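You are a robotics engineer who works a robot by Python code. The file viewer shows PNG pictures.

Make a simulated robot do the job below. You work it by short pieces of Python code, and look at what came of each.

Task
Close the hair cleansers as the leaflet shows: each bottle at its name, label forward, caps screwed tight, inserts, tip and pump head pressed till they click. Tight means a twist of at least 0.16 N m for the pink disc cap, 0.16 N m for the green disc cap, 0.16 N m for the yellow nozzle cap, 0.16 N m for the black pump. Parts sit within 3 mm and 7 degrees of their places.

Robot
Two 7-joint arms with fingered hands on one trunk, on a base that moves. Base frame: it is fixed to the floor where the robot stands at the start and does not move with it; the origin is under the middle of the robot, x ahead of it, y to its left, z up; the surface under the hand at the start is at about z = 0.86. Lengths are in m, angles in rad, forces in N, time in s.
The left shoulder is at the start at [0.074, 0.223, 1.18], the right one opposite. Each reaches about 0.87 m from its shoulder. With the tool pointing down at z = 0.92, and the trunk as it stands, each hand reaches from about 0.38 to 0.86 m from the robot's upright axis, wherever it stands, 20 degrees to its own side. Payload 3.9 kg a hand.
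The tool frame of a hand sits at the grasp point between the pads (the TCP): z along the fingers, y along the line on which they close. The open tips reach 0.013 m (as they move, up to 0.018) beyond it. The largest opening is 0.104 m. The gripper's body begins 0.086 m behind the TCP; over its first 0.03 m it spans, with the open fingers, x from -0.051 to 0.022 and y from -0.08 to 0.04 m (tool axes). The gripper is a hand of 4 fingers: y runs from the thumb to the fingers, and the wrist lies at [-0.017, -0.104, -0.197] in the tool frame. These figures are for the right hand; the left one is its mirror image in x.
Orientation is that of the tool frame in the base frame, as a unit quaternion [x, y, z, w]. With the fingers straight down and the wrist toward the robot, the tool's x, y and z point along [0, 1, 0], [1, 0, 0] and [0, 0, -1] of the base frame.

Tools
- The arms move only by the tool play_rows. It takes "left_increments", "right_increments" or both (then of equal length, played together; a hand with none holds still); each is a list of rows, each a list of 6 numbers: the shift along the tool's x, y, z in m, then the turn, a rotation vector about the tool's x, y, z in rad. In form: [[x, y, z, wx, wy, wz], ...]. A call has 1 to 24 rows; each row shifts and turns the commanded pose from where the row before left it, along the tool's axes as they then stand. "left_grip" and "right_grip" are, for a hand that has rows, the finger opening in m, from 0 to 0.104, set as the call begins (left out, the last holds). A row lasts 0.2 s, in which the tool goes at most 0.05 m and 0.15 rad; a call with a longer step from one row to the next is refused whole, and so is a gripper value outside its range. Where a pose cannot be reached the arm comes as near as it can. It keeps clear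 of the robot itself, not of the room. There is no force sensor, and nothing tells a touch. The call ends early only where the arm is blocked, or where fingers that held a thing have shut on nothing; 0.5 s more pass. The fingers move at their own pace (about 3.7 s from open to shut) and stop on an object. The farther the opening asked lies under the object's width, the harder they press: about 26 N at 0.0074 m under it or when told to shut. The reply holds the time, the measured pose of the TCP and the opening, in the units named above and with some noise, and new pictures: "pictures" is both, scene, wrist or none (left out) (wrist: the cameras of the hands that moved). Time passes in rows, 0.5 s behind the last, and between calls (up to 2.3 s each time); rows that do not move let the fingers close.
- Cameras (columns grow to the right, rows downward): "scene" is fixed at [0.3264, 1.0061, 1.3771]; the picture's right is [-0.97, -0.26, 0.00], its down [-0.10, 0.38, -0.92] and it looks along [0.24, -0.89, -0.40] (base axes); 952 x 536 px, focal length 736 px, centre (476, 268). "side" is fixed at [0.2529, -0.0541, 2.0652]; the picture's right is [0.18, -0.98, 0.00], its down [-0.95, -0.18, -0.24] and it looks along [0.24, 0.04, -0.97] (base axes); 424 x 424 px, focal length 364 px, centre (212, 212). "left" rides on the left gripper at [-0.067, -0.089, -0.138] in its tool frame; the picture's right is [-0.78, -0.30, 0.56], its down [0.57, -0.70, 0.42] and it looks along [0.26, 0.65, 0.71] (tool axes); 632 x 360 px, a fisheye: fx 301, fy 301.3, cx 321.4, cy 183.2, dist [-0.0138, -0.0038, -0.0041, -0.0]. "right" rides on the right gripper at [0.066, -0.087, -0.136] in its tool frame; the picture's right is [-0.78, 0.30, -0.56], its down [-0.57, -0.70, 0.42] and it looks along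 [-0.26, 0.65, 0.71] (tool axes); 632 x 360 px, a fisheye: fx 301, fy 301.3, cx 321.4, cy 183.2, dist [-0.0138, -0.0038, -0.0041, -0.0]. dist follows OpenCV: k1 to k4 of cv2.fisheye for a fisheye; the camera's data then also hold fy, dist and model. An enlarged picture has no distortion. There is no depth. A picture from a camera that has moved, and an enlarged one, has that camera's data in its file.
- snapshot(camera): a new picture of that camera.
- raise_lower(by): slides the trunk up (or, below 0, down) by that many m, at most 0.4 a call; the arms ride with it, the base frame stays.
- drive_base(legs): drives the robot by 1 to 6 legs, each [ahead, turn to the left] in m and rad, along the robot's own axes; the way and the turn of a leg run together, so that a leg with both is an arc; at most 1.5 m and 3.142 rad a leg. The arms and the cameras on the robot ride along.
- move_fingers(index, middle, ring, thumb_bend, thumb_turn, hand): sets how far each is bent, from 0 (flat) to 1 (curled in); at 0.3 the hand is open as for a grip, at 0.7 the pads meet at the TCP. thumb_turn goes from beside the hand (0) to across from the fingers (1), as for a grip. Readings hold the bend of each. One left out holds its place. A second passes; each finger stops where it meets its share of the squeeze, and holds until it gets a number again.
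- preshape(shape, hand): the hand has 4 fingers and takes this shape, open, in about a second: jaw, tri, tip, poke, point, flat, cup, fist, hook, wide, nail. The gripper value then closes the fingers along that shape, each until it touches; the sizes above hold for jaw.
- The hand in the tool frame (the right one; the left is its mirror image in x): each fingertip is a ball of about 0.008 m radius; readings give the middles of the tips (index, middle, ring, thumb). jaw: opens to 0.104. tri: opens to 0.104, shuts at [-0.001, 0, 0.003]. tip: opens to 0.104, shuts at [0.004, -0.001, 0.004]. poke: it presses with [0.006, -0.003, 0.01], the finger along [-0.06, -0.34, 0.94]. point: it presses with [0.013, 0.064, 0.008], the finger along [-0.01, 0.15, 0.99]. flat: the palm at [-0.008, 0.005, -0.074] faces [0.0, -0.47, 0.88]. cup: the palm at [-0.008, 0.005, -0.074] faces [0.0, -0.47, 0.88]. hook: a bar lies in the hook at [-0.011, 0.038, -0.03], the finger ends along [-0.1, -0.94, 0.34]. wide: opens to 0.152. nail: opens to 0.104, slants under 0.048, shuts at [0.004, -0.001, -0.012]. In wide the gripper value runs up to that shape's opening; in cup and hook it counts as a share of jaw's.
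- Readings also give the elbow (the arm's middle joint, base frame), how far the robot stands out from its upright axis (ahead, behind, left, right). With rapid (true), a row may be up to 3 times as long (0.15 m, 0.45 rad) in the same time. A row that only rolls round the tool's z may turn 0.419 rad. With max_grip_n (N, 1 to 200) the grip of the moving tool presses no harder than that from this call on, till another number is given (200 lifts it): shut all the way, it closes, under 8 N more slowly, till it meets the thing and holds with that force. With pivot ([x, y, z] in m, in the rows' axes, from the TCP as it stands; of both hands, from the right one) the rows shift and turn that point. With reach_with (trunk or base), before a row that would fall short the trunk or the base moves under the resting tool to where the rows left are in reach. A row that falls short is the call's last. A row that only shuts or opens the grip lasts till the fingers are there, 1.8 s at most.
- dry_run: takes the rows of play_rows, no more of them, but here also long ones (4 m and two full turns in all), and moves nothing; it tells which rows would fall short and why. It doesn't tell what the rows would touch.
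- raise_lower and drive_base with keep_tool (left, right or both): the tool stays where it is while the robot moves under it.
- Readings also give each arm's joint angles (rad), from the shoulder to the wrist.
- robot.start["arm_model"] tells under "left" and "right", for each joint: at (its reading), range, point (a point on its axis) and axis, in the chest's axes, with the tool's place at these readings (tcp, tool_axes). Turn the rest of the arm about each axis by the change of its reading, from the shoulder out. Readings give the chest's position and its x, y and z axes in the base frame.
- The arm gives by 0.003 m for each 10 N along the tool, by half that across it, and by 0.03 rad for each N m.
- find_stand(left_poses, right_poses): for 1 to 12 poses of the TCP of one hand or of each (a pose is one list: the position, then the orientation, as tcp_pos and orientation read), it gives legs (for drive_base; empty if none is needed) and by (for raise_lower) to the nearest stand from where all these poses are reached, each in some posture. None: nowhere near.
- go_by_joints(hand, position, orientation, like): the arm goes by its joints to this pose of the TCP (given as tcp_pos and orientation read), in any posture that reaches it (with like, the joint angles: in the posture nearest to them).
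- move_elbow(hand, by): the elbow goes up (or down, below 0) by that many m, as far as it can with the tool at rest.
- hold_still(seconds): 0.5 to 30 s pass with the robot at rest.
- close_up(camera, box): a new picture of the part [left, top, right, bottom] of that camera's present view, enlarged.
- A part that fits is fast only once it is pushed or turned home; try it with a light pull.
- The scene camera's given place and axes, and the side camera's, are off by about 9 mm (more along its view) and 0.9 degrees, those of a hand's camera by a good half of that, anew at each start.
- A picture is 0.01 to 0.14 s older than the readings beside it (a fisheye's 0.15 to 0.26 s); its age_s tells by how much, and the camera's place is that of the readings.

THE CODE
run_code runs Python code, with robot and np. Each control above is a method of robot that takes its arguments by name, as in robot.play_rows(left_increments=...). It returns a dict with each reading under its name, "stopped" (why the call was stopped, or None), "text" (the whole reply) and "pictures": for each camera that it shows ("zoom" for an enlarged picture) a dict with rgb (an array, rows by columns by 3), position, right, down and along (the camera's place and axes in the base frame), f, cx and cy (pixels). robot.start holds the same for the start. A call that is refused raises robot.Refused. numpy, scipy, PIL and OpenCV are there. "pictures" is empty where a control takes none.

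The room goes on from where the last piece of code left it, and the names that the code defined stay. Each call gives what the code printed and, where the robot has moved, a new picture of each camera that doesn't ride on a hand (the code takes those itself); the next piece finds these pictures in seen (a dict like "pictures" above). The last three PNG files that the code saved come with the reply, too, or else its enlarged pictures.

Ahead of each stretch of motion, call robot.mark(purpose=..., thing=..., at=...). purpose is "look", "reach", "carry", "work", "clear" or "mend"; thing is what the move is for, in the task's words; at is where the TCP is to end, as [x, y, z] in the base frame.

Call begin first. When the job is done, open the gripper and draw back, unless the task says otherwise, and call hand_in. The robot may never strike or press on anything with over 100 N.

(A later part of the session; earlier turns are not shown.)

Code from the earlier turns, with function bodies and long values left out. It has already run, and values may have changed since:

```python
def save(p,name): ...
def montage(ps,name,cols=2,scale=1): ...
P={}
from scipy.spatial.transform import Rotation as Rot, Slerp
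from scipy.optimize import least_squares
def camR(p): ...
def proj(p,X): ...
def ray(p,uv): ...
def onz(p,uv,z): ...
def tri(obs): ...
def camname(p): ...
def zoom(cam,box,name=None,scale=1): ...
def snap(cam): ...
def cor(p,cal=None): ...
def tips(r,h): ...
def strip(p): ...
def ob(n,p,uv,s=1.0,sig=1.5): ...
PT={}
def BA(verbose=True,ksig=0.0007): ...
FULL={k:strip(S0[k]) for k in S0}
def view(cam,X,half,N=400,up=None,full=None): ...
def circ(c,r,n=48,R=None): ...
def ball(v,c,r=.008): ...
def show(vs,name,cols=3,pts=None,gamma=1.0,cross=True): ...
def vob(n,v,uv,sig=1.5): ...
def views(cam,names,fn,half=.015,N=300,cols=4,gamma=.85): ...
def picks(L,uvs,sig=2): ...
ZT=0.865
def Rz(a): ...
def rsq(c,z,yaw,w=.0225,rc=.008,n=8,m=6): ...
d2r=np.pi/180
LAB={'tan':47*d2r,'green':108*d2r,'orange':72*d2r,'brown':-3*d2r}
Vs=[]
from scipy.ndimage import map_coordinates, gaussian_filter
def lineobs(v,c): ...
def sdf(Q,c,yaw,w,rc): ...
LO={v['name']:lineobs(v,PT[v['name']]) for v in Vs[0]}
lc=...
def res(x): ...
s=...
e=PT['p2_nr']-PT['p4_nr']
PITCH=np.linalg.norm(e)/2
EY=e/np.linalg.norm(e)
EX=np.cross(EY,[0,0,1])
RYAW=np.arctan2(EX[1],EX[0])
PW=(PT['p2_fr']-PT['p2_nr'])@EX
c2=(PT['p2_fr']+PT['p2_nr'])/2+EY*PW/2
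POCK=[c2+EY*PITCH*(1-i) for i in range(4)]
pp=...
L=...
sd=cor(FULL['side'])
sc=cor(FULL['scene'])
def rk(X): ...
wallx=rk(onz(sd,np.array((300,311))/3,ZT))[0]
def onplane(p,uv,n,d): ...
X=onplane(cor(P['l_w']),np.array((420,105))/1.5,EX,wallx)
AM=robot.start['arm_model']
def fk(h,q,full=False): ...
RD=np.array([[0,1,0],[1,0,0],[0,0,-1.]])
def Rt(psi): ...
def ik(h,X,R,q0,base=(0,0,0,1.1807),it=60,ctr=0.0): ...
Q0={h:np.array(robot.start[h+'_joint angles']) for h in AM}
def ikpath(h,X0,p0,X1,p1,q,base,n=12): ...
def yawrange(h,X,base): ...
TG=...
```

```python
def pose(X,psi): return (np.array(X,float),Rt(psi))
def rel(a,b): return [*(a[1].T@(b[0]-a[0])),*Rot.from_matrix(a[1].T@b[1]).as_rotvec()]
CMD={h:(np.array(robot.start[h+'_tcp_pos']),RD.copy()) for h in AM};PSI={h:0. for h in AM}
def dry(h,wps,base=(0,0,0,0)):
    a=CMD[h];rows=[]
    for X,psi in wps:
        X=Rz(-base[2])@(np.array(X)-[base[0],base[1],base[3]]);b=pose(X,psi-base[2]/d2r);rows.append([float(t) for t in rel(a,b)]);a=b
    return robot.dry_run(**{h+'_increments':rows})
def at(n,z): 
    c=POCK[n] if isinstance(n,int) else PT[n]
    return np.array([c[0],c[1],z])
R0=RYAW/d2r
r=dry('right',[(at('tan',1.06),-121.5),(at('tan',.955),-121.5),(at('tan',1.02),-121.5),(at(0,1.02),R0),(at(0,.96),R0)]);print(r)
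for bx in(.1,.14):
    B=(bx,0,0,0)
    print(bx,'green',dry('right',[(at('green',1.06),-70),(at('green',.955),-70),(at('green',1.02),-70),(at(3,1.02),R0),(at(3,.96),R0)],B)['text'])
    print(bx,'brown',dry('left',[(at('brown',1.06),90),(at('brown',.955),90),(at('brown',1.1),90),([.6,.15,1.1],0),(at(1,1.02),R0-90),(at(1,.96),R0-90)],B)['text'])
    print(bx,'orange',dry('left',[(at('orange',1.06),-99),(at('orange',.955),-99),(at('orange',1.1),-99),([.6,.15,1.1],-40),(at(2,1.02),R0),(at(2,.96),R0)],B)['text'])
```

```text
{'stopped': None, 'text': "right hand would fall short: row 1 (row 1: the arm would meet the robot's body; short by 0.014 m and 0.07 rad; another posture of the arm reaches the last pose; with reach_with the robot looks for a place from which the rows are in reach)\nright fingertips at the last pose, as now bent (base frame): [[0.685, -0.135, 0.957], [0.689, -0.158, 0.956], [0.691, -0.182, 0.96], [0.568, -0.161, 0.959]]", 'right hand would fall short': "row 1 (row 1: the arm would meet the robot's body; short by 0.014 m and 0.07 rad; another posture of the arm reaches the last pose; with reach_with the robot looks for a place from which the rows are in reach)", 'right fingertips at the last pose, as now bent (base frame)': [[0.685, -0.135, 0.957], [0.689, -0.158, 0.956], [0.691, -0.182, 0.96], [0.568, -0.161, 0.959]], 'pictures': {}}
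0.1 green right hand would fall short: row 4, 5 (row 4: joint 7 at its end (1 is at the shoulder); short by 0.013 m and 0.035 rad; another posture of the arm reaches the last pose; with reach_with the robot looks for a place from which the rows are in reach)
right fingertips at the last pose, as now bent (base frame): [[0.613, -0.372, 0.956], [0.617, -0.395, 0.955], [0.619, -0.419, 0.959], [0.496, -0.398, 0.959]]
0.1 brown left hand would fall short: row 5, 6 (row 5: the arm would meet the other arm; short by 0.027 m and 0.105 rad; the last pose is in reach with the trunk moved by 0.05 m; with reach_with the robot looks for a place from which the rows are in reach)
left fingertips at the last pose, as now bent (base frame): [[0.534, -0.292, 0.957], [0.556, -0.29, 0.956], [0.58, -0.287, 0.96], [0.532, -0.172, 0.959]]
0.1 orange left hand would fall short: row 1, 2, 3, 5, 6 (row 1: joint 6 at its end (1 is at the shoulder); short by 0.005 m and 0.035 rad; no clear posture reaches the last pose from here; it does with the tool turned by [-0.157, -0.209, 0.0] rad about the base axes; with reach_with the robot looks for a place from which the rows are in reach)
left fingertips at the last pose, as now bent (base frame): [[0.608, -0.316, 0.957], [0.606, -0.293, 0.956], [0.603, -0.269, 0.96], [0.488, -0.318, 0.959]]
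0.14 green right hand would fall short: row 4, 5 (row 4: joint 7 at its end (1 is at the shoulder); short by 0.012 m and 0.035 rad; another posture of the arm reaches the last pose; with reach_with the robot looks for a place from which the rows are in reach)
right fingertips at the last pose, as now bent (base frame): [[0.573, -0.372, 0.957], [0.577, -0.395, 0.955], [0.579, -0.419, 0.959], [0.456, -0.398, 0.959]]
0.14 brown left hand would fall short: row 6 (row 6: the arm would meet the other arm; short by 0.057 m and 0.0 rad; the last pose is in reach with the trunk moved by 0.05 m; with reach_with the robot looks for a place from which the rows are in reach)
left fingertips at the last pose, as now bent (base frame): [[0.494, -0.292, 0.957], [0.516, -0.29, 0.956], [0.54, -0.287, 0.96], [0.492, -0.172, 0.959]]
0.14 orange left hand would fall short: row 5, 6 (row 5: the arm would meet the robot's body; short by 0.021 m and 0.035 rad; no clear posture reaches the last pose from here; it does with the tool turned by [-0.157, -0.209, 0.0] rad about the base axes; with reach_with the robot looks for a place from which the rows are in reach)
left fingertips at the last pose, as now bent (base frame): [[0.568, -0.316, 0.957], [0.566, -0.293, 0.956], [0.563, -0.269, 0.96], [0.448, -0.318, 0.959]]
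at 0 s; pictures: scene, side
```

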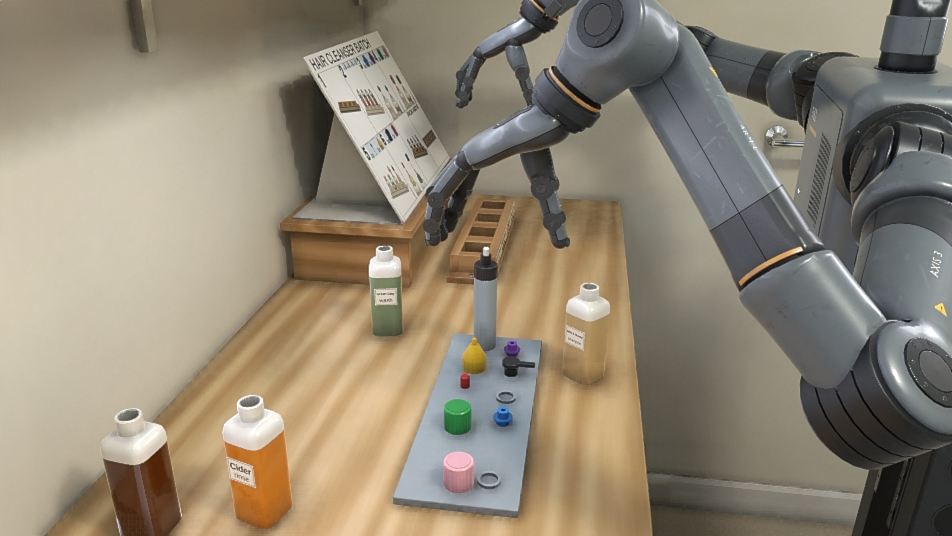

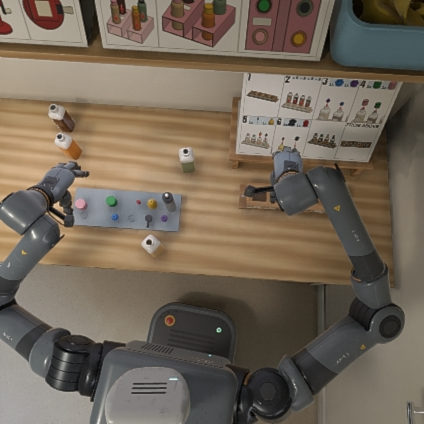

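```python
import time,re,itertools
def dry2(h,wps,base=(0,0,0,0),mirror=False):
    hh=h
    if mirror: hh='left'
    a=CMD[hh];rows=[]
    for X,psi in wps:
        X=Rz(-base[2])@(np.array(X)-[base[0],base[1],base[3]]);psi=psi-base[2]/d2r
        if mirror: X=X*[1,-1,1];psi=-psi
        b=pose(X,psi);rows.append([float(t) for t in rel(a,b)]);a=b
    o='right' if hh=='left' else 'left';s=-1 if o=='right' else 1
    orow=[[float(t) for t in rel(CMD[o],pose([.47,s*.47,1.13],s*20))]]+[[0.]*6]*(len(rows)-1)
    r=robot.dry_run(**{hh+'_increments':rows,o+'_increments':orow})
    t=r.get(hh+' hand would fall short')
    return None if (t is None or not t.startswith('row')) else t.split(';')[0][:60]+';'+t.split(';')[1][9:]
def pp_(a,pa,b,pb,za=.955,zb=.963,zt=1.06):
    return [(at(a,zt),pa),(at(a,za),pa),(at(a,zt),pa),((at(a,zt)+at(b,zt))/2,(pa+pb)/2),(at(b,zt),pb),(at(b,zb),pb)]
T={'Lbrown':('left',pp_('brown',90,1,R0-90),False),'Lorange':('left',pp_('orange',-99,2,R0),False),
'Ltan':('left',pp_('tan',-121.5,0,R0),False),'Rtan':('right',pp_('tan',-121.5,0,R0),False),'Ftan':('right',pp_('tan',-31.5,0,R0+90),True),
'Fgreen':('right',pp_('green',20,3,R0+90),True),'Fgreen2':('right',pp_('green',-70,3,R0),True),'Rgreen':('right',pp_('green',-70,3,R0),False)}
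t0=time.time()
for B in [(0,0,0,0),(.1,0,-12,0),(.1,0,-20,0),(.14,0,-8,0),(.14,0,-15,0),(.14,0,-15,.08),(.17,0,-5,.05)]:
    B2=(B[0],B[1],B[2]*d2r,B[3]);print(B)
    for k,(h,w,m) in T.items(): print('   ',k,dry2(h,w,B2,m))
print(time.time()-t0)
```

```text
(0, 0, 0, 0)
    Lbrown row 1, 2, 3, 4, 5, 6 (row 1: the arm is stretched; 0.049 m and 0.209 rad
    Lorange row 1, 2, 3, 4, 5, 6 (row 1: the arm is stretched; 0.061 m and 0.367 rad
    Ltan None
    Rtan row 1, 3 (row 1: the arm would meet the robot's body; 0.014 m and 0.07 rad
    Ftan row 1, 2, 3, 4, 5, 6 (row 1: joint 1, 2 at its end (1 is at ; 0.223 m and 0.227 rad
    Fgreen row 5, 6 (row 5: the arm is stretched; 0.025 m and 0.07 rad
    Fgreen2 row 1, 2, 3, 4 (row 1: the arm is stretched; 0.047 m and 0.105 rad
    Rgreen row 1, 2, 3, 4, 5, 6 (row 1: the arm is stretched; 0.051 m and 0.209 rad
(0.1, 0, -12, 0)
    Lbrown None
    Lorange None
    Ltan row 1, 2, 3, 4, 5, 6 (row 1: joint 1, 4 at its end (1 is at ; 0.028 m and 0.192 rad
    Rtan row 1, 2, 3, 4 (row 1: the arm would meet the robot's body; 0.09 m and 0.332 rad
    Ftan row 1, 2, 3, 4, 5, 6 (row 1: joint 4 at its end (1 is at the; 0.509 m and 0.279 rad
    Fgreen None
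    Fgreen2 row 1, 2, 3 (row 1: the arm would meet the robot's body; 0.048 m and 0.087 rad
    Rgreen row 1, 2, 3, 5, 6 (row 1: the arm would meet the robot's bod; 0.057 m and 0.14 rad
(0.1, 0, -20, 0)
    Lbrown None
    Lorange row 5, 6 (row 5: joint 1, 2 at its end (1 is at the shoulder; 0.213 m and 0.471 rad
    Ltan row 1, 2, 3, 4, 5, 6 (row 1: joint 1, 4 at its end (1 is at ; 0.093 m and 0.576 rad
    Rtan row 1, 2, 3, 4 (row 1: the arm would meet the robot's body; 0.127 m and 0.401 rad
    Ftan row 1, 2, 3, 4, 5, 6 (row 1: joint 1, 4 at its end (1 is at ; 0.552 m and 0.175 rad
    Fgreen None
    Fgreen2 row 1, 2, 3, 4 (row 1: the arm would meet the robot's body; 0.094 m and 0.14 rad
    Rgreen row 1, 2, 3, 4, 5, 6 (row 1: the arm would meet the robot's ; 0.104 m and 0.192 rad
(0.14, 0, -8, 0)
    Lbrown None
    Lorange None
    Ltan row 1, 2, 3, 4, 5, 6 (row 1: joint 1, 4 at its end (1 is at ; 0.1 m and 0.646 rad
    Rtan row 1, 2, 3, 4 (row 1: the arm would meet the robot's body; 0.046 m and 0.175 rad
    Ftan row 1, 2, 3, 4, 5, 6 (row 1: joint 4 at its end (1 is at the; 0.507 m and 0.367 rad
    Fgreen None
    Fgreen2 row 1, 3 (row 1: the arm would meet the robot's body; 0.012 m and 0.017 rad
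    Rgreen row 1, 2, 3, 5, 6 (row 1: the arm would meet the robot's bod; 0.012 m and 0.035 rad
(0.14, 0, -15, 0)
    Lbrown None
    Lorange row 5, 6 (row 5: joint 1, 2 at its end (1 is at the shoulder; 0.236 m and 0.524 rad
    Ltan row 1, 2, 3, 4, 5, 6 (row 1: joint 1, 4 at its end (1 is at ; 0.156 m and 0.942 rad
    Rtan row 1, 2, 3, 4 (row 1: the arm would meet the robot's body; 0.096 m and 0.314 rad
    Ftan row 1, 2, 3, 4, 5, 6 (row 1: joint 4 at its end (1 is at the; 0.544 m and 0.244 rad
    Fgreen None
    Fgreen2 row 1, 2, 3 (row 1: the arm would meet the robot's body; 0.049 m and 0.087 rad
    Rgreen row 1, 2, 3, 6 (row 1: the arm would meet the robot's body; 0.06 m and 0.14 rad
(0.14, 0, -15, 0.08)
    Lbrown None
    Lorange None
    Ltan row 1, 2, 3, 4, 5, 6 (row 1: joint 1, 4 at its end (1 is at ; 0.21 m and 1.187 rad
    Rtan row 1, 2, 3, 4 (row 1: the arm would meet the robot's body; 0.089 m and 0.279 rad
    Ftan row 1, 2, 3, 4, 5, 6 (row 1: joint 4 at its end (1 is at the; 0.569 m and 0.262 rad
    Fgreen None
    Fgreen2 row 1, 2, 3 (row 1: the arm would meet the robot's body; 0.046 m and 0.07 rad
    Rgreen row 1, 2, 3 (row 1: the arm would meet the robot's body; 0.057 m and 0.122 rad
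(0.17, 0, -5, 0.05)
    Lbrown None
    Lorange None
    Ltan row 1, 2, 3, 4, 5, 6 (row 1: joint 1, 4 at its end (1 is at ; 0.198 m and 1.204 rad
    Rtan row 1 (row 1: the arm would meet the robot's body; 0.018 m and 0.07 rad
    Ftan row 1, 2, 3, 4, 5, 6 (row 1: joint 4 at its end (1 is at the; 0.524 m and 0.401 rad
    Fgreen None
    Fgreen2 None
    Rgreen row 5 (row 5: joint 7 at its end (1 is at the shoulder); 0.008 m and 0.017 rad
14.300313234329224
at 0 s; pictures: scene, side
```

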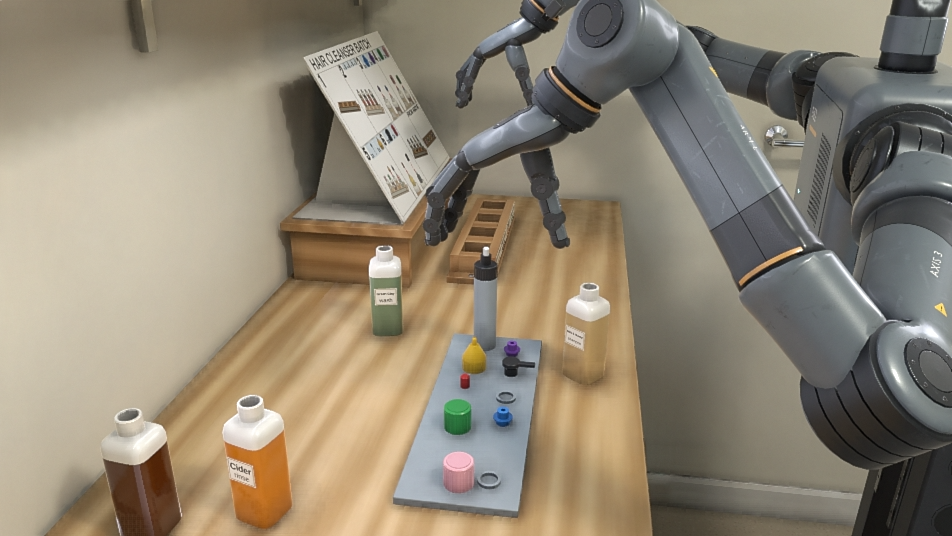

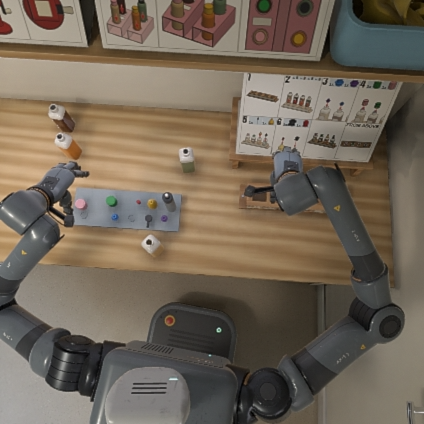

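```python
for A,pa in [([.42,-.40,1.05],20),([.45,-.38,1.08],10),([.47,-.37,1.13],0)]:
    qf,e=ikpath('right',[.4695,-.3457,1.1276],0,A,pa,Q0['left'],(0,0,0,1.1807));print(A,qf,e)
    for s in np.linspace(0,1,7):
        x,r,p,a=fk('right',Q0['right']*(1-s)+qf*s,True);x=x+[0,0,1.18];u=np.array(A)-CMD['right'][0];t=np.clip((x-CMD['right'][0])@u/(u@u),0,1)
        print('   ',x,p[5]+[0,0,1.18],p[3]+[0,0,1.18],round(np.linalg.norm(x-CMD['right'][0]-t*u),3))
def yawscan(h,X,B,m,ps):
    p0=ps[len(ps)//2]
    out=[]
    for seq in (ps[len(ps)//2:],ps[:len(ps)//2+1][::-1]):
        t=dry2(h,[(X,p) for p in seq],B,m)
        bad=[] if t is None else [int(k)-1 for k in re.findall(r'\d+',t.split('(')[0].split(';')[0])]
        out+=[p for i,p in enumerate(seq) if i not in bad]
    return sorted(set(out))
for B in [(.14,0,-7,.08),(.16,0,-5,.12),(.16,0,-5,.18)]:
    B2=(B[0],B[1],B[2]*d2r,B[3]);print(B)
    for k in ('Lbrown','Lorange','Fgreen','Fgreen2'): print('   ',k,dry2(*T[k][:2],B2,T[k][2]))
    for n,z in [('blue',.89),('pinktop',.89),('greentop',.89),(0,1.02),(1,1.02)]:
        print('  L',n,yawscan('left',at(n,z),B2,False,list(range(-140,101,20))))
    for n,z in [('purple',.89),('blue',.89),('greentop',.89),('redtop',.89),('headtop',.89),('stem',1.13),(0,1.02),(2,1.02),(3,1.02),(3,1.14)]:
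        print('  F',n,yawscan('right',at(n,z),B2,True,list(range(-80,161,20))))
```

```text
[0.42, -0.4, 1.05] [-0.2954  1.0702  0.6865  2.35    1.4158 -1.5041  0.06  ] 7.609036976773526e-08
    [ 0.5987 -0.1665  1.1578] [ 0.4943 -0.1834  1.3544] [ 0.2947 -0.4238  1.2136] 0.001
    [ 0.5373 -0.0369  1.2508] [ 0.461  -0.2216  1.3504] [ 0.275  -0.4408  1.1645] 0.171
    [ 0.5109 -0.0848  1.42  ] [ 0.4355 -0.281   1.3449] [ 0.2424 -0.4565  1.1212] 0.288
    [ 0.5577 -0.2654  1.4787] [ 0.4136 -0.3465  1.3287] [ 0.1986 -0.4697  1.0869] 0.338
    [ 0.6036 -0.4187  1.3643] [ 0.3896 -0.4029  1.3025] [ 0.1463 -0.4794  1.0641] 0.305
    [ 0.5628 -0.4515  1.1782] [ 0.3608 -0.4396  1.2726] [ 0.0885 -0.4848  1.0549] 0.178
    [ 0.42   -0.4     1.0493] [ 0.3276 -0.4516  1.2458] [ 0.0293 -0.4851  1.0604] 0.001
[0.45, -0.38, 1.08] [-0.1747  1.2057  0.579   2.3456  1.3336 -1.4988  0.356 ] 8.802825955969241e-08
    [ 0.5987 -0.1665  1.1578] [ 0.4943 -0.1834  1.3544] [ 0.2947 -0.4238  1.2136] 0.001
    [ 0.542  -0.0407  1.2517] [ 0.4599 -0.2214  1.3539] [ 0.2732 -0.443   1.1717] 0.167
    [ 0.5137 -0.0775  1.4191] [ 0.4328 -0.2749  1.3532] [ 0.2418 -0.4606  1.1361] 0.289
    [ 0.5554 -0.2396  1.4881] [ 0.4112 -0.3314  1.3445] [ 0.2025 -0.4755  1.1091] 0.341
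    [ 0.605  -0.3826  1.3928] [ 0.3919 -0.3787  1.3266] [ 0.1577 -0.4872  1.092 ] 0.303
    [ 0.5778 -0.4197  1.2166] [ 0.3721 -0.4078  1.3025] [ 0.1099 -0.4953  1.0857] 0.174
    [ 0.45   -0.38    1.0793] [ 0.35   -0.4147  1.2758] [ 0.062  -0.4995  1.0906] 0.001
[0.47, -0.37, 1.13] [-0.0215  1.3802  0.5099  2.297   1.3528 -1.546   0.617 ] 1.0985516769523768e-07
    [ 0.5987 -0.1665  1.1578] [ 0.4943 -0.1834  1.3544] [ 0.2947 -0.4238  1.2136] 0.001
    [ 0.5475 -0.0471  1.2622] [ 0.4584 -0.2252  1.363 ] [ 0.2703 -0.446   1.181 ] 0.166
    [ 0.5182 -0.0829  1.4358] [ 0.4291 -0.2771  1.3712] [ 0.2392 -0.4656  1.1556] 0.301
    [ 0.5537 -0.2368  1.5136] [ 0.4067 -0.3279  1.3724] [ 0.2035 -0.482   1.1385] 0.363
    [ 0.6028 -0.3707  1.4325] [ 0.3901 -0.3673  1.3648] [ 0.1656 -0.4949  1.1302] 0.313
    [ 0.5846 -0.4048  1.2673] [ 0.3775 -0.388   1.3489] [ 0.1279 -0.5042  1.1306] 0.176
    [ 0.47   -0.37    1.1293] [ 0.3655 -0.3869  1.3258] [ 0.0927 -0.51    1.1391] 0.001
(0.14, 0, -7, 0.08)
    Lbrown None
    Lorange None
    Fgreen None
    Fgreen2 row 2 (row 2: the arm would meet the robot's body; 0.02 m and 0.0 rad
  L blue [-140, -120, -100, -80]
  L pinktop [-140, -120, -100, -80, -60, -40, -20, 0, 20, 40, 60, 80, 100]
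  L greentop [-140, -120, -100, -80, -60, -40, -20, 0, 20, 40, 60, 80, 100]
  L 0 [-140, -120, -100, -80, -60, -40, -20, 0, 20, 40, 60, 80]
  L 1 [-140, -120, -100, -80, -60, -40, -20, 0, 20, 40, 60]
  F purple [-60, 100, 120, 140, 160]
  F blue []
  F greentop []
  F redtop []
  F headtop [120, 140, 160]
  F stem []
  F 0 [-80, -60, -40, -20, 0, 20, 40, 60, 80, 100, 120, 140, 160]
  F 2 [-80, -60, -40, -20, 0, 20, 40, 60, 80, 100, 120, 140, 160]
  F 3 [-80, -60, -40, -20, 0, 20, 40, 60, 80, 100, 120, 140, 160]
  F 3 [-80, -60, -40, -20, 0, 20, 40, 60, 80, 100, 120, 140, 160]
(0.16, 0, -5, 0.12)
    Lbrown None
    Lorange row 6 (row 6: the arm would meet the robot's body; 0.009 m and 0.0 rad
    Fgreen None
    Fgreen2 None
  L blue [-140, -120, -100, -80]
  L pinktop [-140, -120, -100, -80, -60, -40, -20, 0, 20, 40, 60, 80, 100]
  L greentop [-140, -120, -100, -80, -60, -40, -20, 0, 20, 40, 60, 80, 100]
  L 0 [-140, -120, -100, -80, -60, -40, -20, 0, 20, 40, 60, 80]
  L 1 [-140, -120, -100, -80, -60, -40, -20, 0, 20, 40, 60]
  F purple []
  F blue []
  F greentop []
  F redtop []
  F headtop []
  F stem []
  F 0 [-80, -60, -40, -20, 0, 20, 40, 60, 80, 100, 120, 140, 160]
  F 2 [-80, -60, -40, -20, 0, 20, 40, 60, 80, 100, 120, 140, 160]
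  F 3 [-80, -60, -40, -20, 0, 20, 40, 60, 80, 100, 120, 140, 160]
  F 3 [-80, -60, -40, -20, 0, 20, 40, 60, 80, 100, 120, 140, 160]
(0.16, 0, -5, 0.18)
    Lbrown None
    Lorange row 5, 6 (row 5: the arm would meet the robot's body; 0.009 m and 0.017 rad
    Fgreen None
    Fgreen2 row 2 (row 2: the arm would meet the robot's body; 0.024 m and 0.0 rad
  L blue [-140, -120, -100, -80, -60]
  L pinktop [-140, -120, -100, -80, -60, -40, -20, 0, 20, 40, 60, 80, 100]
  L greentop [-140, -120, -100, -80, -60, -40, -20, 0, 20, 40, 60, 80, 100]
  L 0 [-140, -120, -100, -80, -60, -40, -20, 0, 20, 40]
  L 1 [-140, -120, -100, -80, -60, -40, -20, 0, 20, 40]
  F purple []
  F blue []
  F greentop []
  F redtop []
  F headtop []
  F stem []
  F 0 [-60, -40, -20, 0, 20, 40, 60, 80, 100, 120, 140, 160]
  F 2 [-80, -60, -40, -20, 0, 20, 40, 60, 80, 100, 120, 140, 160]
  F 3 [-80, -60, -40, -20, 0, 20, 40, 60, 80, 100, 120, 140, 160]
  F 3 [-80, -60, -40, -20, 0, 20, 40, 60, 80, 100, 120, 140, 160]
at 0 s; pictures: scene, side
```

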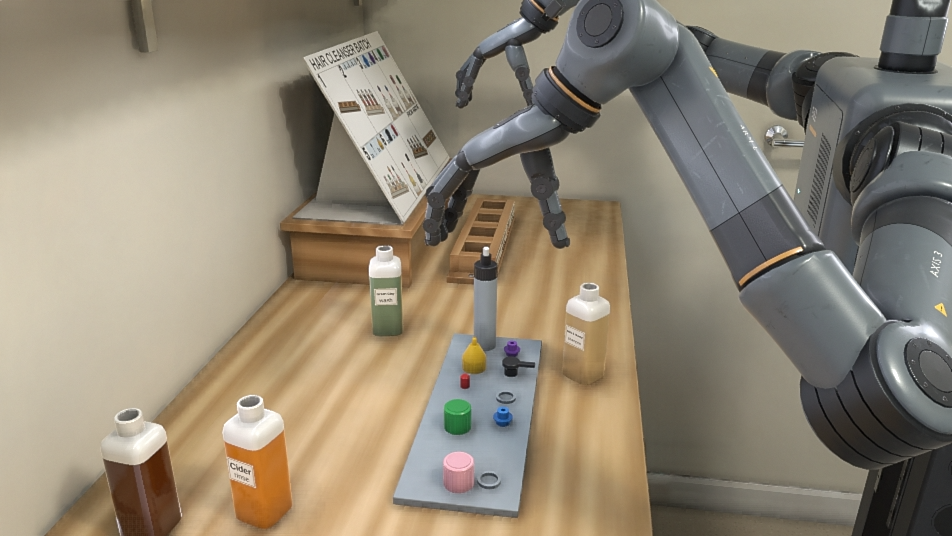

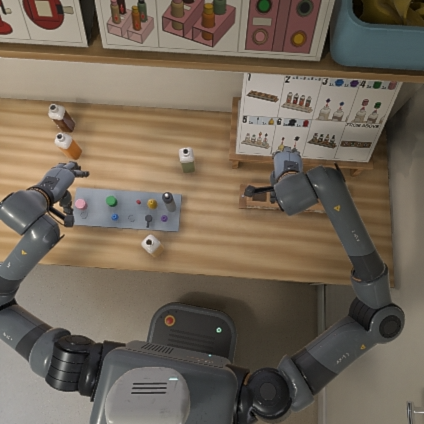

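```python
def W(B,x): return Rz(B[2])@np.array(x)+[B[0],B[1],B[3]]
def yawscan(h,X,B,m,ps,p0):
    out=[];i0=ps.index(p0)
    for seq in (ps[i0:],ps[:i0+1][::-1]):
        t=dry2(h,[(W(B,[.55,.1 if h=='left' else -.1,1.0]),-30)]+[(X,p) for p in seq],B,m)
        bad=[] if t is None else [int(k)-2 for k in re.findall(r'\d+',t.split('(')[0].split(';')[0])]
        for i,p in enumerate(seq):
            if i in bad: break
            out.append(p)
    return (min(out),max(out)) if out else None
for B in [(.12,0,-11,.12),(.13,0,5,.12),(.13,0,14,.12)]:
    B2=(B[0],B[1],B[2]*d2r,B[3]);print(B)
    for k in ('Lbrown','Lorange','Rgreen'): print('   ',k,dry2(*T[k][:2],B2,T[k][2]))
    print('  L',[(n,yawscan('left',at(n,z),B2,False,list(range(-180,101,20)),-80)) for n,z in [('purple',.89),('blue',.89),('pinktop',.89),('greentop',.89),(0,1.02),(1,1.02),(2,1.02)]])
    print('  R',[(n,yawscan('right',at(n,z),B2,False,list(range(-120,101,20)),40)) for n,z in [('purple',.89),('blue',.89),('pinktop',.89),('greentop',.89),('redtop',.89),('headtop',.89),('stem',1.13)]])
    print('  R',[(n,z,yawscan('right',at(n,z),B2,False,list(range(-200,-10,20))+list(range(-10,50,4)),-40)) for n,z in [(0,1.02),(1,1.02),(2,1.02),(3,.96),(3,1.02),(3,1.14)]])
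print(dry2(*T['Ltan'][:2],(0,0,0,.12)))
```

```text
(0.12, 0, -11, 0.12)
    Lbrown None
    Lorange None
    Rgreen row 1, 2, 3 (row 1: the arm would meet the robot's body; 0.037 m and 0.087 rad
  L [('purple', (-180, 80)), ('blue', (-180, 100)), ('pinktop', (-180, 100)), ('greentop', (-180, 100)), (0, (-180, 80)), (1, (-160, 60)), (2, (-120, 20))]
  R [('purple', (-40, 60)), ('blue', None), ('pinktop', None), ('greentop', None), ('redtop', (20, 60)), ('headtop', (0, 60)), ('stem', (-60, 60))]
  R [(0, 1.02, (-200, 46)), (1, 1.02, (-200, 26)), (2, 1.02, (-200, 18)), (3, 0.96, (-180, 6)), (3, 1.02, (-200, 6)), (3, 1.14, (-200, 6))]
(0.13, 0, 5, 0.12)
    Lbrown None
    Lorange row 2, 5, 6 (row 2: the arm is stretched; 0.044 m and 0.0 rad
    Rgreen row 5, 6 (row 5: joint 7 at its end (1 is at the shoulder); 0.01 m and 0.035 rad
  L [('purple', (-180, 80)), ('blue', (-180, 100)), ('pinktop', (-180, 100)), ('greentop', (-180, 100)), (0, (-140, 60)), (1, (-120, 20)), (2, (-80, -40))]
  R [('purple', (-120, 100)), ('blue', (20, 80)), ('pinktop', None), ('greentop', (20, 60)), ('redtop', (-20, 80)), ('headtop', (-60, 100)), ('stem', (-120, 60))]
  R [(0, 1.02, (-200, 42)), (1, 1.02, (-200, 30)), (2, 1.02, (-200, 18)), (3, 0.96, (-200, 6)), (3, 1.02, (-200, 6)), (3, 1.14, (-200, 2))]
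(0.13, 0, 14, 0.12)
    Lbrown row 2 (row 2: the arm is stretched; 0.012 m and 0.0 rad
    Lorange row 1, 2, 3, 5, 6 (row 1: the arm is stretched; 0.013 m and 0.087 rad
    Rgreen row 5, 6 (row 5: joint 7 at its end (1 is at the shoulder); 0.019 m and 0.052 rad
  L [('purple', (-180, 80)), ('blue', (-180, 100)), ('pinktop', (-180, 100)), ('greentop', (-180, 100)), (0, (-120, 20)), (1, (-80, -20)), (2, None)]
  R [('purple', (-120, 100)), ('blue', (-20, 80)), ('pinktop', None), ('greentop', (0, 80)), ('redtop', (-60, 100)), ('headtop', (-120, 100)), ('stem', (-120, 80))]
  R [(0, 1.02, (-200, 38)), (1, 1.02, (-200, 26)), (2, 1.02, (-200, 14)), (3, 0.96, (-200, 2)), (3, 1.02, (-200, 2)), (3, 1.14, (-200, -2))]
None
at 0 s; pictures: scene, side
```

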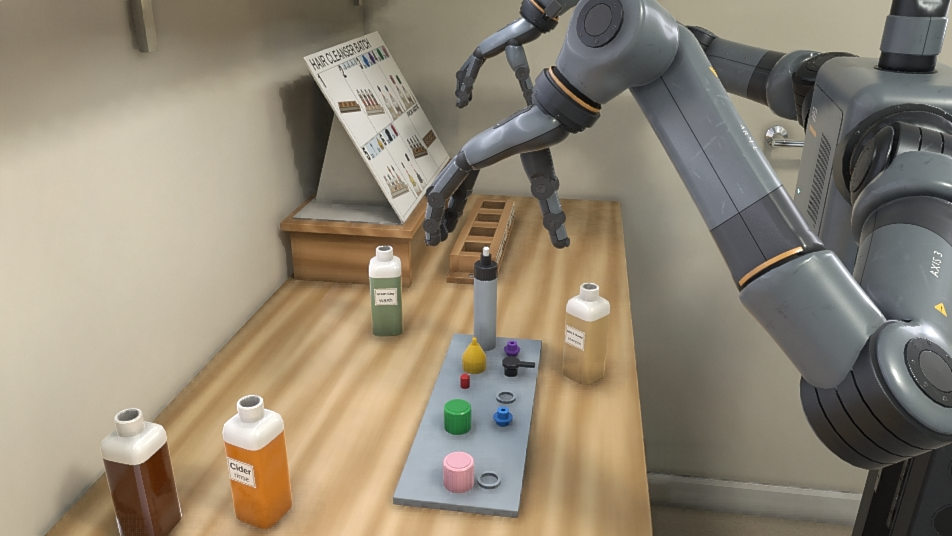

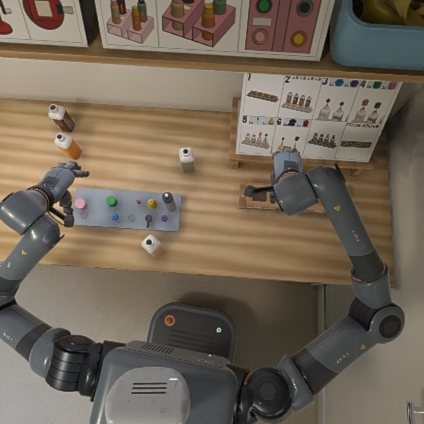

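```python
print('handle',tri([(sc,(785,141)),(sd,(1230/3,1215/3))]))
T['Lgreen']=('left',[([.7,.3,1.06],-80)]+pp_('green',-160,3,R0-90,zt=1.02),False)
T['Lorange']=('left',pp_('orange',-99,2,R0,zt=1.02),False)
for B in [(.12,0,-15,.10),(.13,0,-18,.10),(.14,0,-14,.10),(.12,0,-22,.10)]:
    B2=(B[0],B[1],B[2]*d2r,B[3]);print(B)
    for k in ('Lbrown','Lorange','Lgreen'): print('   ',k,dry2(*T[k][:2],B2,T[k][2]))
    print('  L',[(n,yawscan('left',at(n,z),B2,False,list(range(-180,101,20)),-80)) for n,z in [('purple',.89),('blue',.89),('headtop',.89),('redtop',.89),('stem',1.0),('stem',1.14),(2,1.02),(3,1.03),(3,1.14)]])
    print('  R',[(n,yawscan('right',at(n,z),B2,False,list(range(-120,101,20)),40)) for n,z in [('yeltop',.89),('stem',1.0),('stem',1.13)]])
```

```text
handle (array([ 0.0957, -0.6037,  1.0318]), [0.007217146050049349, 0.007217146050049319])
(0.12, 0, -15, 0.1)
    Lbrown None
    Lorange None
    Lgreen None
  L [('purple', (-180, 80)), ('blue', (-180, 100)), ('headtop', (-180, 80)), ('redtop', (-180, 100)), ('stem', (-180, -80)), ('stem', (-180, -80)), (2, (-120, 40)), (3, (-100, -20)), (3, (-100, -20))]
  R [('yeltop', (0, 60)), ('stem', (-40, 60)), ('stem', (-40, 60))]
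(0.13, 0, -18, 0.1)
    Lbrown None
    Lorange None
    Lgreen None
  L [('purple', (-180, -60)), ('blue', None), ('headtop', (-180, -60)), ('redtop', (-180, 100)), ('stem', (-180, -80)), ('stem', None), (2, (-140, 40)), (3, (-100, 0)), (3, (-100, 0))]
  R [('yeltop', (0, 60)), ('stem', (-40, 60)), ('stem', (-40, 60))]
(0.14, 0, -14, 0.1)
    Lbrown None
    Lorange None
    Lgreen None
  L [('purple', (-180, -60)), ('blue', (-180, -20)), ('headtop', (-180, -20)), ('redtop', (-180, 100)), ('stem', (-180, -80)), ('stem', (-180, -80)), (2, (-140, 40)), (3, (-100, -20)), (3, (-100, -20))]
  R [('yeltop', (0, 60)), ('stem', (-40, 60)), ('stem', (-40, 60))]
(0.12, 0, -22, 0.1)
    Lbrown None
    Lorange None
    Lgreen None
  L [('purple', (-180, -80)), ('blue', None), ('headtop', None), ('redtop', (-180, 100)), ('stem', None), ('stem', None), (2, (-140, 60)), (3, (-100, 0)), (3, (-120, 20))]
  R [('yeltop', (20, 60)), ('stem', (-20, 60)), ('stem', (-20, 60))]
at 0 s; pictures: scene, side
```

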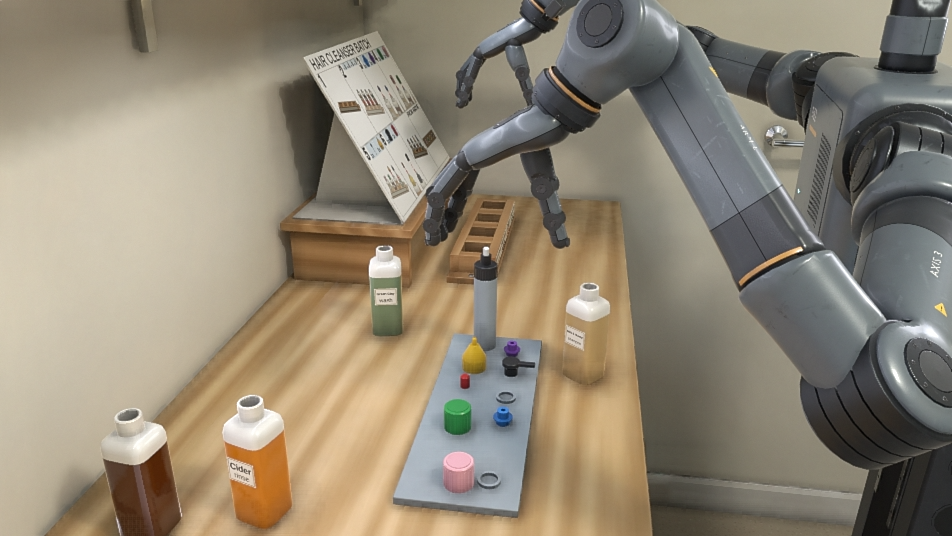

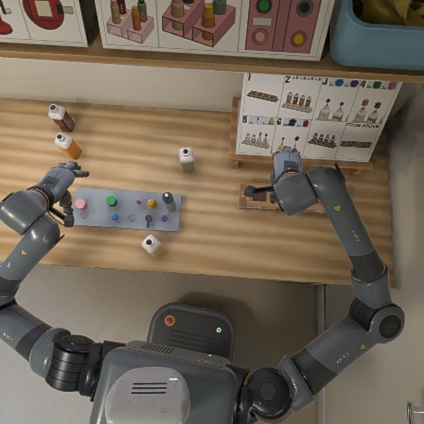

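```python
LOG=[];LAST=robot.start
def plan(start,wps,n=None,v=.045,w=.14,ramp=2.0):
    """start=(X,psi); wps=[(X,psi[,blend[,speed]])] -> list of (x,y,z,psi)"""
    Pn=[np.r_[start[0],start[1]]]+[np.r_[k[0],k[1]] for k in wps]
    bl=[0]+[k[2] if len(k)>2 else .03 for k in wps];sp=[k[3] if len(k)>3 else v for k in wps]
    L=[max(np.linalg.norm((b-a)[:3]),1e-9) for a,b in zip(Pn,Pn[1:])]
    pts=[Pn[0]];vs=[];cur=Pn[0]
    for i in range(1,len(Pn)):
        if i<len(Pn)-1 and bl[i]>0:
            fa=min(bl[i]/L[i-1],.5 if i>1 else .95);fb=min(bl[i]/L[i],.5 if i<len(Pn)-2 else .95)
            A=Pn[i]+(Pn[i-1]-Pn[i])*fa;Bq=Pn[i]+(Pn[i+1]-Pn[i])*fb
        else: A=Bq=Pn[i]
        for t in np.linspace(0,1,21)[1:]: pts.append(cur+(A-cur)*t);vs.append(sp[i-1])
        if A is not Bq:
            for t in np.linspace(0,1,21)[1:]: pts.append((1-t)**2*A+2*t*(1-t)*Pn[i]+t*t*Bq);vs.append(sp[i-1]*(1-t)+sp[i]*t)
        cur=Bq
    pts=np.array(pts);d=np.diff(pts,axis=0)
    c=np.r_[0,np.cumsum(np.maximum(np.linalg.norm(d[:,:3],axis=1)/np.array(vs),abs(d[:,3])*d2r/w)+1e-9)];C=c[-1]
    N=max(int(np.ceil(C+ramp)),2) if n is None else n
    rp=min(max(N-C,.01) if n is None else min(max(N-C,.01),3),N/2)
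    t=np.linspace(0,N,N*20+1);vel=np.minimum(1,np.minimum(t,N-t)/rp);s=np.r_[0,np.cumsum((vel[1:]+vel[:-1])/2)];s=s/s[-1]*C
    return np.array([np.interp(s[20::20],c,pts[:,k]) for k in range(4)]).T
def torows(h,Q):
    a=CMD[h];rows=[]
    for q in Q:
        b=pose(q[:3],q[3]);rows.append([round(float(t),7) for t in rel(a,b)]);a=b
    return rows
def here(h): return (CMD[h][0],PSI[h])
def mpose(r,h): return np.array(r[h+'_tcp_pos']),Rot.from_quat(r[h+'_orientation']).as_matrix()
def report(r,hs):
    for h in hs:
        X,R=mpose(r,h)
        print(h,'t',r['time_s'],'tcp',X,'err mm',((X-CMD[h][0])*1000).round(1),'rot err deg',(Rot.from_matrix(R@CMD[h][1].T).as_rotvec()/d2r).round(2),'grip',r[h+'_grip_width'],'q',r[h+'_joint angles'])
    if r['stopped']: print('STOPPED',r['stopped'])
def play(Qs,grip=None,quiet=False,**kw):
    global LAST
    N=len(next(iter(Qs.values())));k=int(np.ceil(N/24));cuts=np.linspace(0,N,k+1).round().astype(int)
    for a,b in zip(cuts,cuts[1:]):
        args={h+'_increments':torows(h,Q[a:b]) for h,Q in Qs.items()}
        if grip and a==0: args.update({h+'_grip':float(g) for h,g in grip.items()})
        r=robot.play_rows(**args,**kw);LAST=r
        for h,Q in Qs.items(): CMD[h]=pose(Q[b-1][:3],Q[b-1][3]);PSI[h]=float(Q[b-1][3])
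        LOG.append(({h:CMD[h] for h in CMD},{k:v for k,v in r.items() if k!='pictures'}))
        if r['stopped'] or 'short' in r['text']:
            print(r['text']);raise RuntimeError('stopped')
    if not quiet: report(r,Qs)
    return r
def check(Qs):
    args={}
    for h,Q in Qs.items():
        i=np.unique(np.linspace(0,len(Q)-1,min(24,len(Q))).round().astype(int));args[h+'_increments']=torows(h,Q[i])
    t=robot.dry_run(**args)['text'];print(len(Q),'rows:',[l for l in t.split('\n') if 'fingertips' not in l]);return 'row ' not in t
def mark(p,t,X): robot.mark(purpose=p,thing=t,at=[round(float(x),4) for x in X])
ZG=.958;pt=LAB['tan']/d2r-180
QL=plan(here('left'),[([.47,.22,1.07],-65,.05),(at('tan',1.035),pt,.02),(at('tan',ZG),pt,0,.025)])
QR=plan(here('right'),[([.46,-.33,1.02],0)],n=len(QL))
check({'left':QL,'right':QR})
Q2=plan((at('tan',ZG),pt),[(at('tan',ZG+.065),pt,.03),(at(0,ZG+.065),R0,.01),(at(0,ZG+.008),R0)])
check({'left':np.r_[QL,Q2],'right':np.r_[QR,np.repeat(QR[-1:],len(Q2),0)]})
```

```text
20 rows: ['every row is in reach']
41 rows: ['every row is in reach']
at 0 s; pictures: scene, side
```

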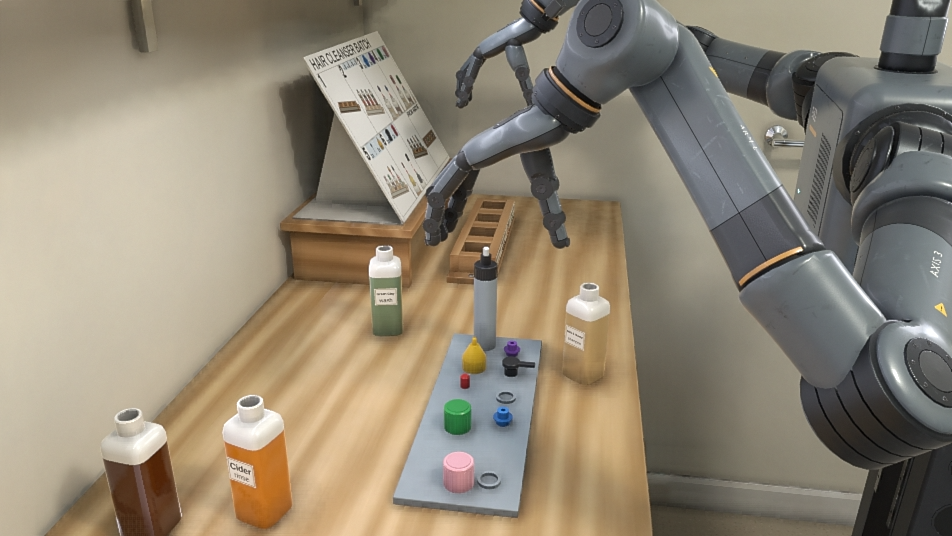

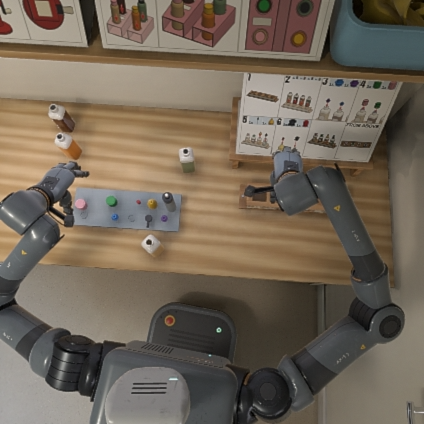

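```python
S1=(.12,-.016,-15*d2r,.10)
def toB(X,psi,B): return np.r_[Rz(-B[2])@(np.array(X)-[B[0],B[1],B[3]]),psi-B[2]/d2r]
PARK=[.45,-.35,1.02]
seq=[toB(X,p,S1) for X,p in T['Lorange'][1]+[(at(2,1.05),R0)]+T['Lgreen'][1]]
ok=check({'left':np.array(seq),'right':np.array([[*PARK,0]]*len(seq))})
if ok:
    mark('reach','Milk & Honey bottle',at('tan',ZG))
    r=robot.preshape(shape='tri',hand='left');print(r['left_fingertips'],r['left_bend'],r['left_tcp_pos'],r['right_tcp_pos'],snap('left')['position'],snap('right')['position'])
    for h in CMD: CMD[h]=((CMD[h][0]+np.array(r[h+'_tcp_pos']))/2,CMD[h][1])
    QL=plan(here('left'),[([.47,.22,1.07],-65,.05),(at('tan',1.025),pt)])
    QR=plan(here('right'),[(PARK,0)],n=len(QL))
    r=play({'left':QL,'right':QR},{'left':.072})
    print(r['text'])
    pl=snap('left');pr=snap('right');print(pl['position'],pr['position'])
    montage([pl,pr],'a.png',2)
    zoom('right',[0,100,400,360],'b.png',1.3)
```

```text
14 rows: ['every row is in reach']
at 0 s; pictures: scene, side
```

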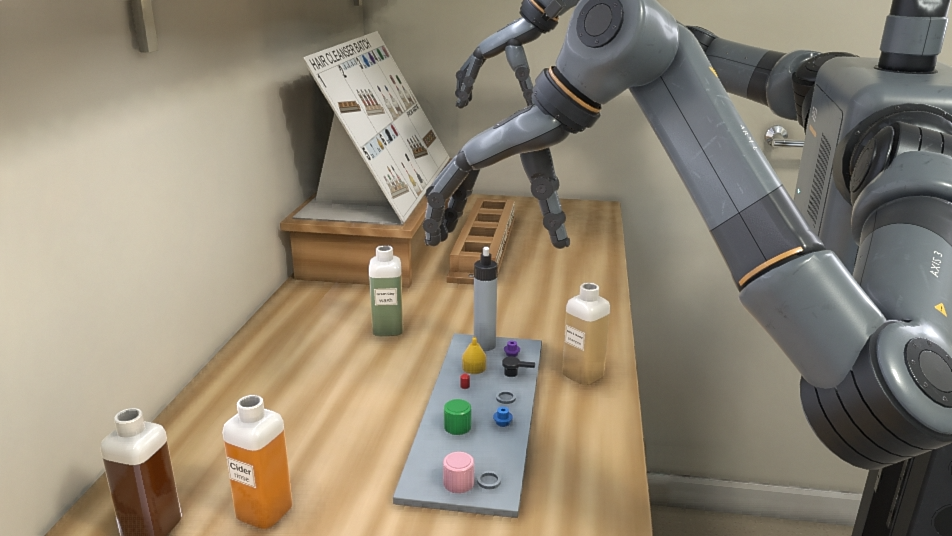

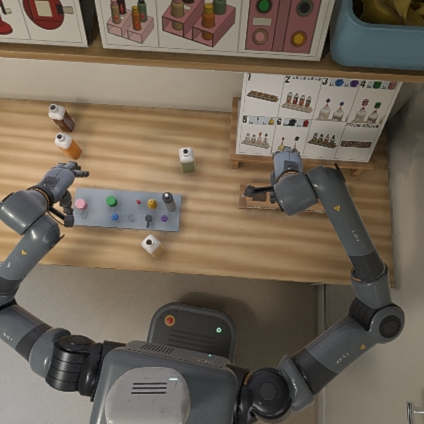

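```python
def check(Qs):
    args={}
    for h,Q in Qs.items():
        i=np.unique(np.linspace(0,len(Q)-1,min(24,len(Q))).round().astype(int));args[h+'_increments']=torows(h,Q[i])
    t=robot.dry_run(**args)['text'];ok='every row is in reach' in t
    if not ok: print(len(Q),'rows:',[l for l in t.split('\n') if 'fingertips' not in l])
    return ok
mark('reach','Milk & Honey bottle',at('tan',ZG))
r=robot.preshape(shape='tri',hand='left');print(r['left_fingertips'],r['left_bend'],r['left_tcp_pos'],r['right_tcp_pos'],snap('left')['position'],snap('right')['position'])
for h in CMD: CMD[h]=((CMD[h][0]+np.array(r[h+'_tcp_pos']))/2,CMD[h][1])
QL=plan(here('left'),[([.47,.22,1.07],-65,.05),(at('tan',1.025),pt)])
QR=plan(here('right'),[(PARK,0)],n=len(QL))
assert check({'left':QL,'right':QR})
r=play({'left':QL,'right':QR},{'left':.072})
print(r['text'])
pl=snap('left');pr=snap('right');print(pl['position'],pr['position'])
montage([pl,pr],'a.png',2)
p=zoom('right',[0,100,400,360],'b.png',1.3)
```

```text
[[-0.0116, 0.0589, 0.0027], [0.01, 0.0597, 0.0038], [0.03, -0.0072, -0.0489], [-0.0001, -0.0597, 0.0008]] [0.3, 0.3, 0.92, 0.3, 0.98] [0.4695, 0.3457, 1.1276] [0.6, -0.1661, 1.1584] [0.3812 0.2783 1.2662] [ 0.5116 -0.0995  1.2929]
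left t 4.9 tcp [0.3963 0.1517 1.0236] err mm [ 0.6 -0.8 -1.4] rot err deg [ 0.41 -0.23 -0.09] grip 0.0706 q [0.6, 1.063, -0.251, 2.218, 2.042, -1.733, -0.92]
right t 4.9 tcp [ 0.4502 -0.3522  1.0197] err mm [ 0.2 -2.2 -0.3] rot err deg [0. 0. 0.] grip 0.1037 q [0.567, 2.306, -0.812, 2.175, -1.251, 0.51, -2.838]
time_s: 4.9
left_tcp_pos: [0.3963, 0.1517, 1.0236]
left_orientation: [0.962, -0.272, 0.001, -0.004]
left_grip_width: 0.0706
left_shape: tri
left_bend: [0.42, 0.42, 0.95, 0.44, 0.99]
left_fingertips: [[-0.0113, 0.0435, 0.0039], [0.0111, 0.0444, 0.0039], [0.03, -0.008, -0.0542], [0.0, -0.0435, 0.0036]]
left_joint angles: [0.6, 1.063, -0.251, 2.218, 2.042, -1.733, -0.92]
left_elbow: [0.2301, 0.4561, 1.088]
right_tcp_pos: [0.4502, -0.3522, 1.0197]
right_orientation: [0.707, 0.707, 0.0, 0.0]
right_grip_width: 0.1037
right_shape: jaw
right_bend: [0.3, 0.3, 0.3, 0.3, 0.98]
right_fingertips: [[0.0115, 0.0592, 0.0028], [-0.011, 0.0589, 0.004], [-0.0354, 0.06, 0.0001], [0.0002, -0.0595, 0.001]]
right_joint angles: [0.567, 2.306, -0.812, 2.175, -1.251, 0.51, -2.838]
right_elbow: [0.0434, -0.4517, 1.3526]
left joints allow a turn about the tool's z of: [2.443, -0.698]
right joints allow a turn about the tool's z of: [5.934, 0.0]
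trunk travel left (down, up): [-0.633, 0.307]
robot x, y, heading: [-0.0023, 0.0045, 0.001]
stands out: [0.527, 0.235, 0.534, 0.524]
chest position: [-0.0007, 0.0001, 1.1808]
chest axes: [[1.0, 0.0, -0.0002], [0.0, 1.0, 0.0], [0.0002, 0.0, 1.0]]
[0.3857 0.2632 1.1639] [ 0.3613 -0.2844  1.1542]
at 5 s; pictures: scene, side, a.png, b.png
```

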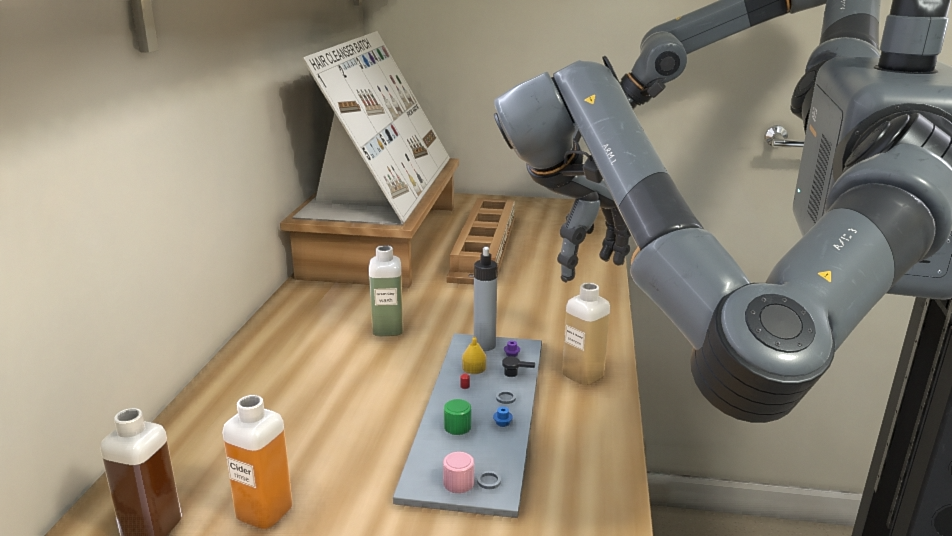

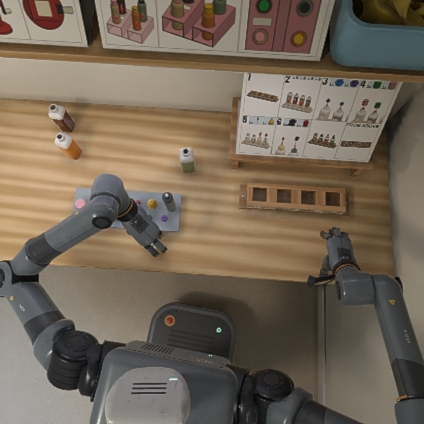

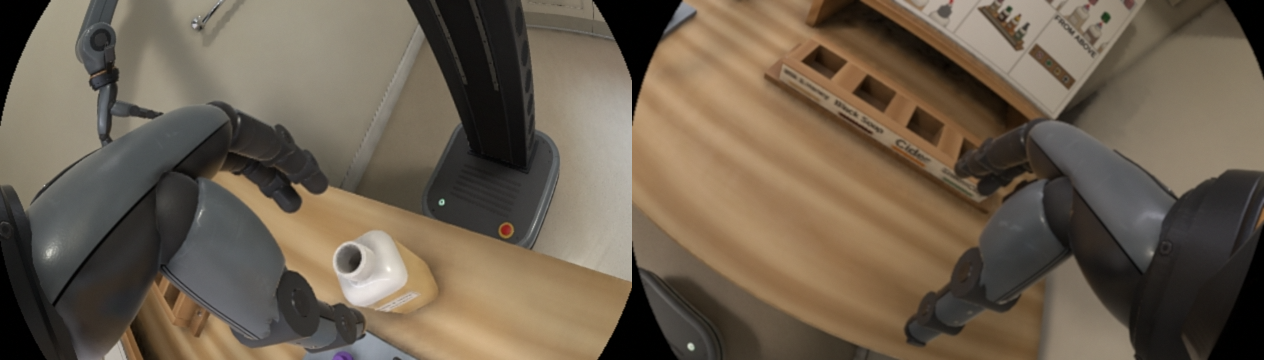

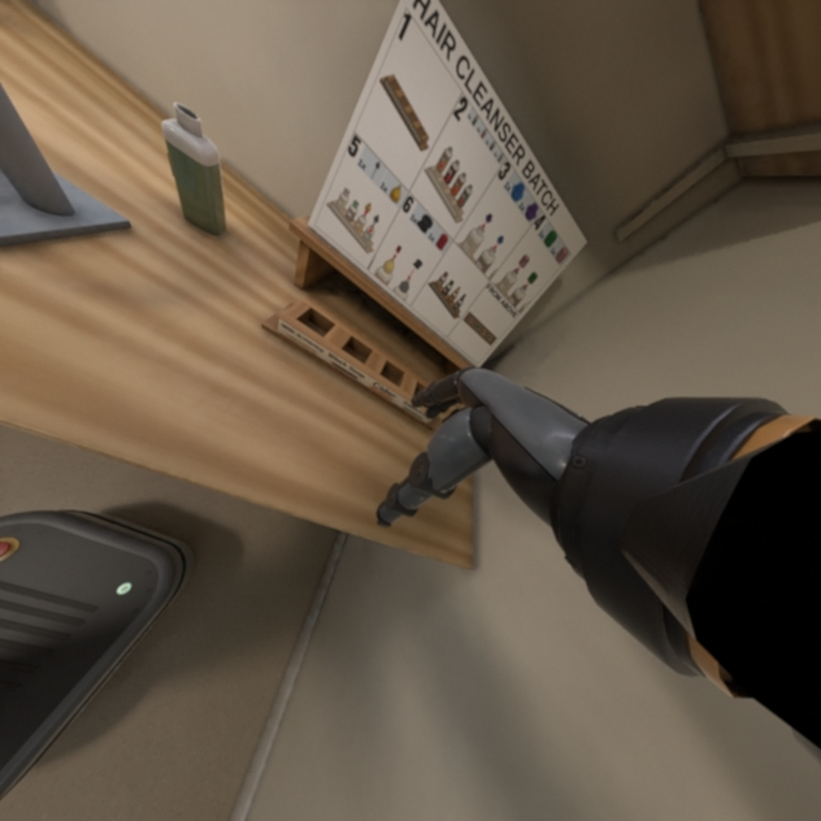

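```python
tl=tips(LAST,'left');tr=tips(LAST,'right')
for i in range(4): PT['La%d'%i]=tl[i];PT['Ra%d'%i]=tr[i]
L=views('left',['tan','purple','La1'],'a.png')+views('right',['screw','p1_fr','p2_fr','p2_nr','t_fr'],'a.png')+views('scene',['La3','La2'],'a.png')+views('side',['p1_fr','p2_fr','p2_nr','p4_nr','Ra0','La2'],'a.png')
for v in L: v['pts']=[ball(v,c,.0075) for c in list(tl)+list(tr)]
show(L,'a.png',4,gamma=.7)
```

```text
at 5 s; pictures: a.png
```

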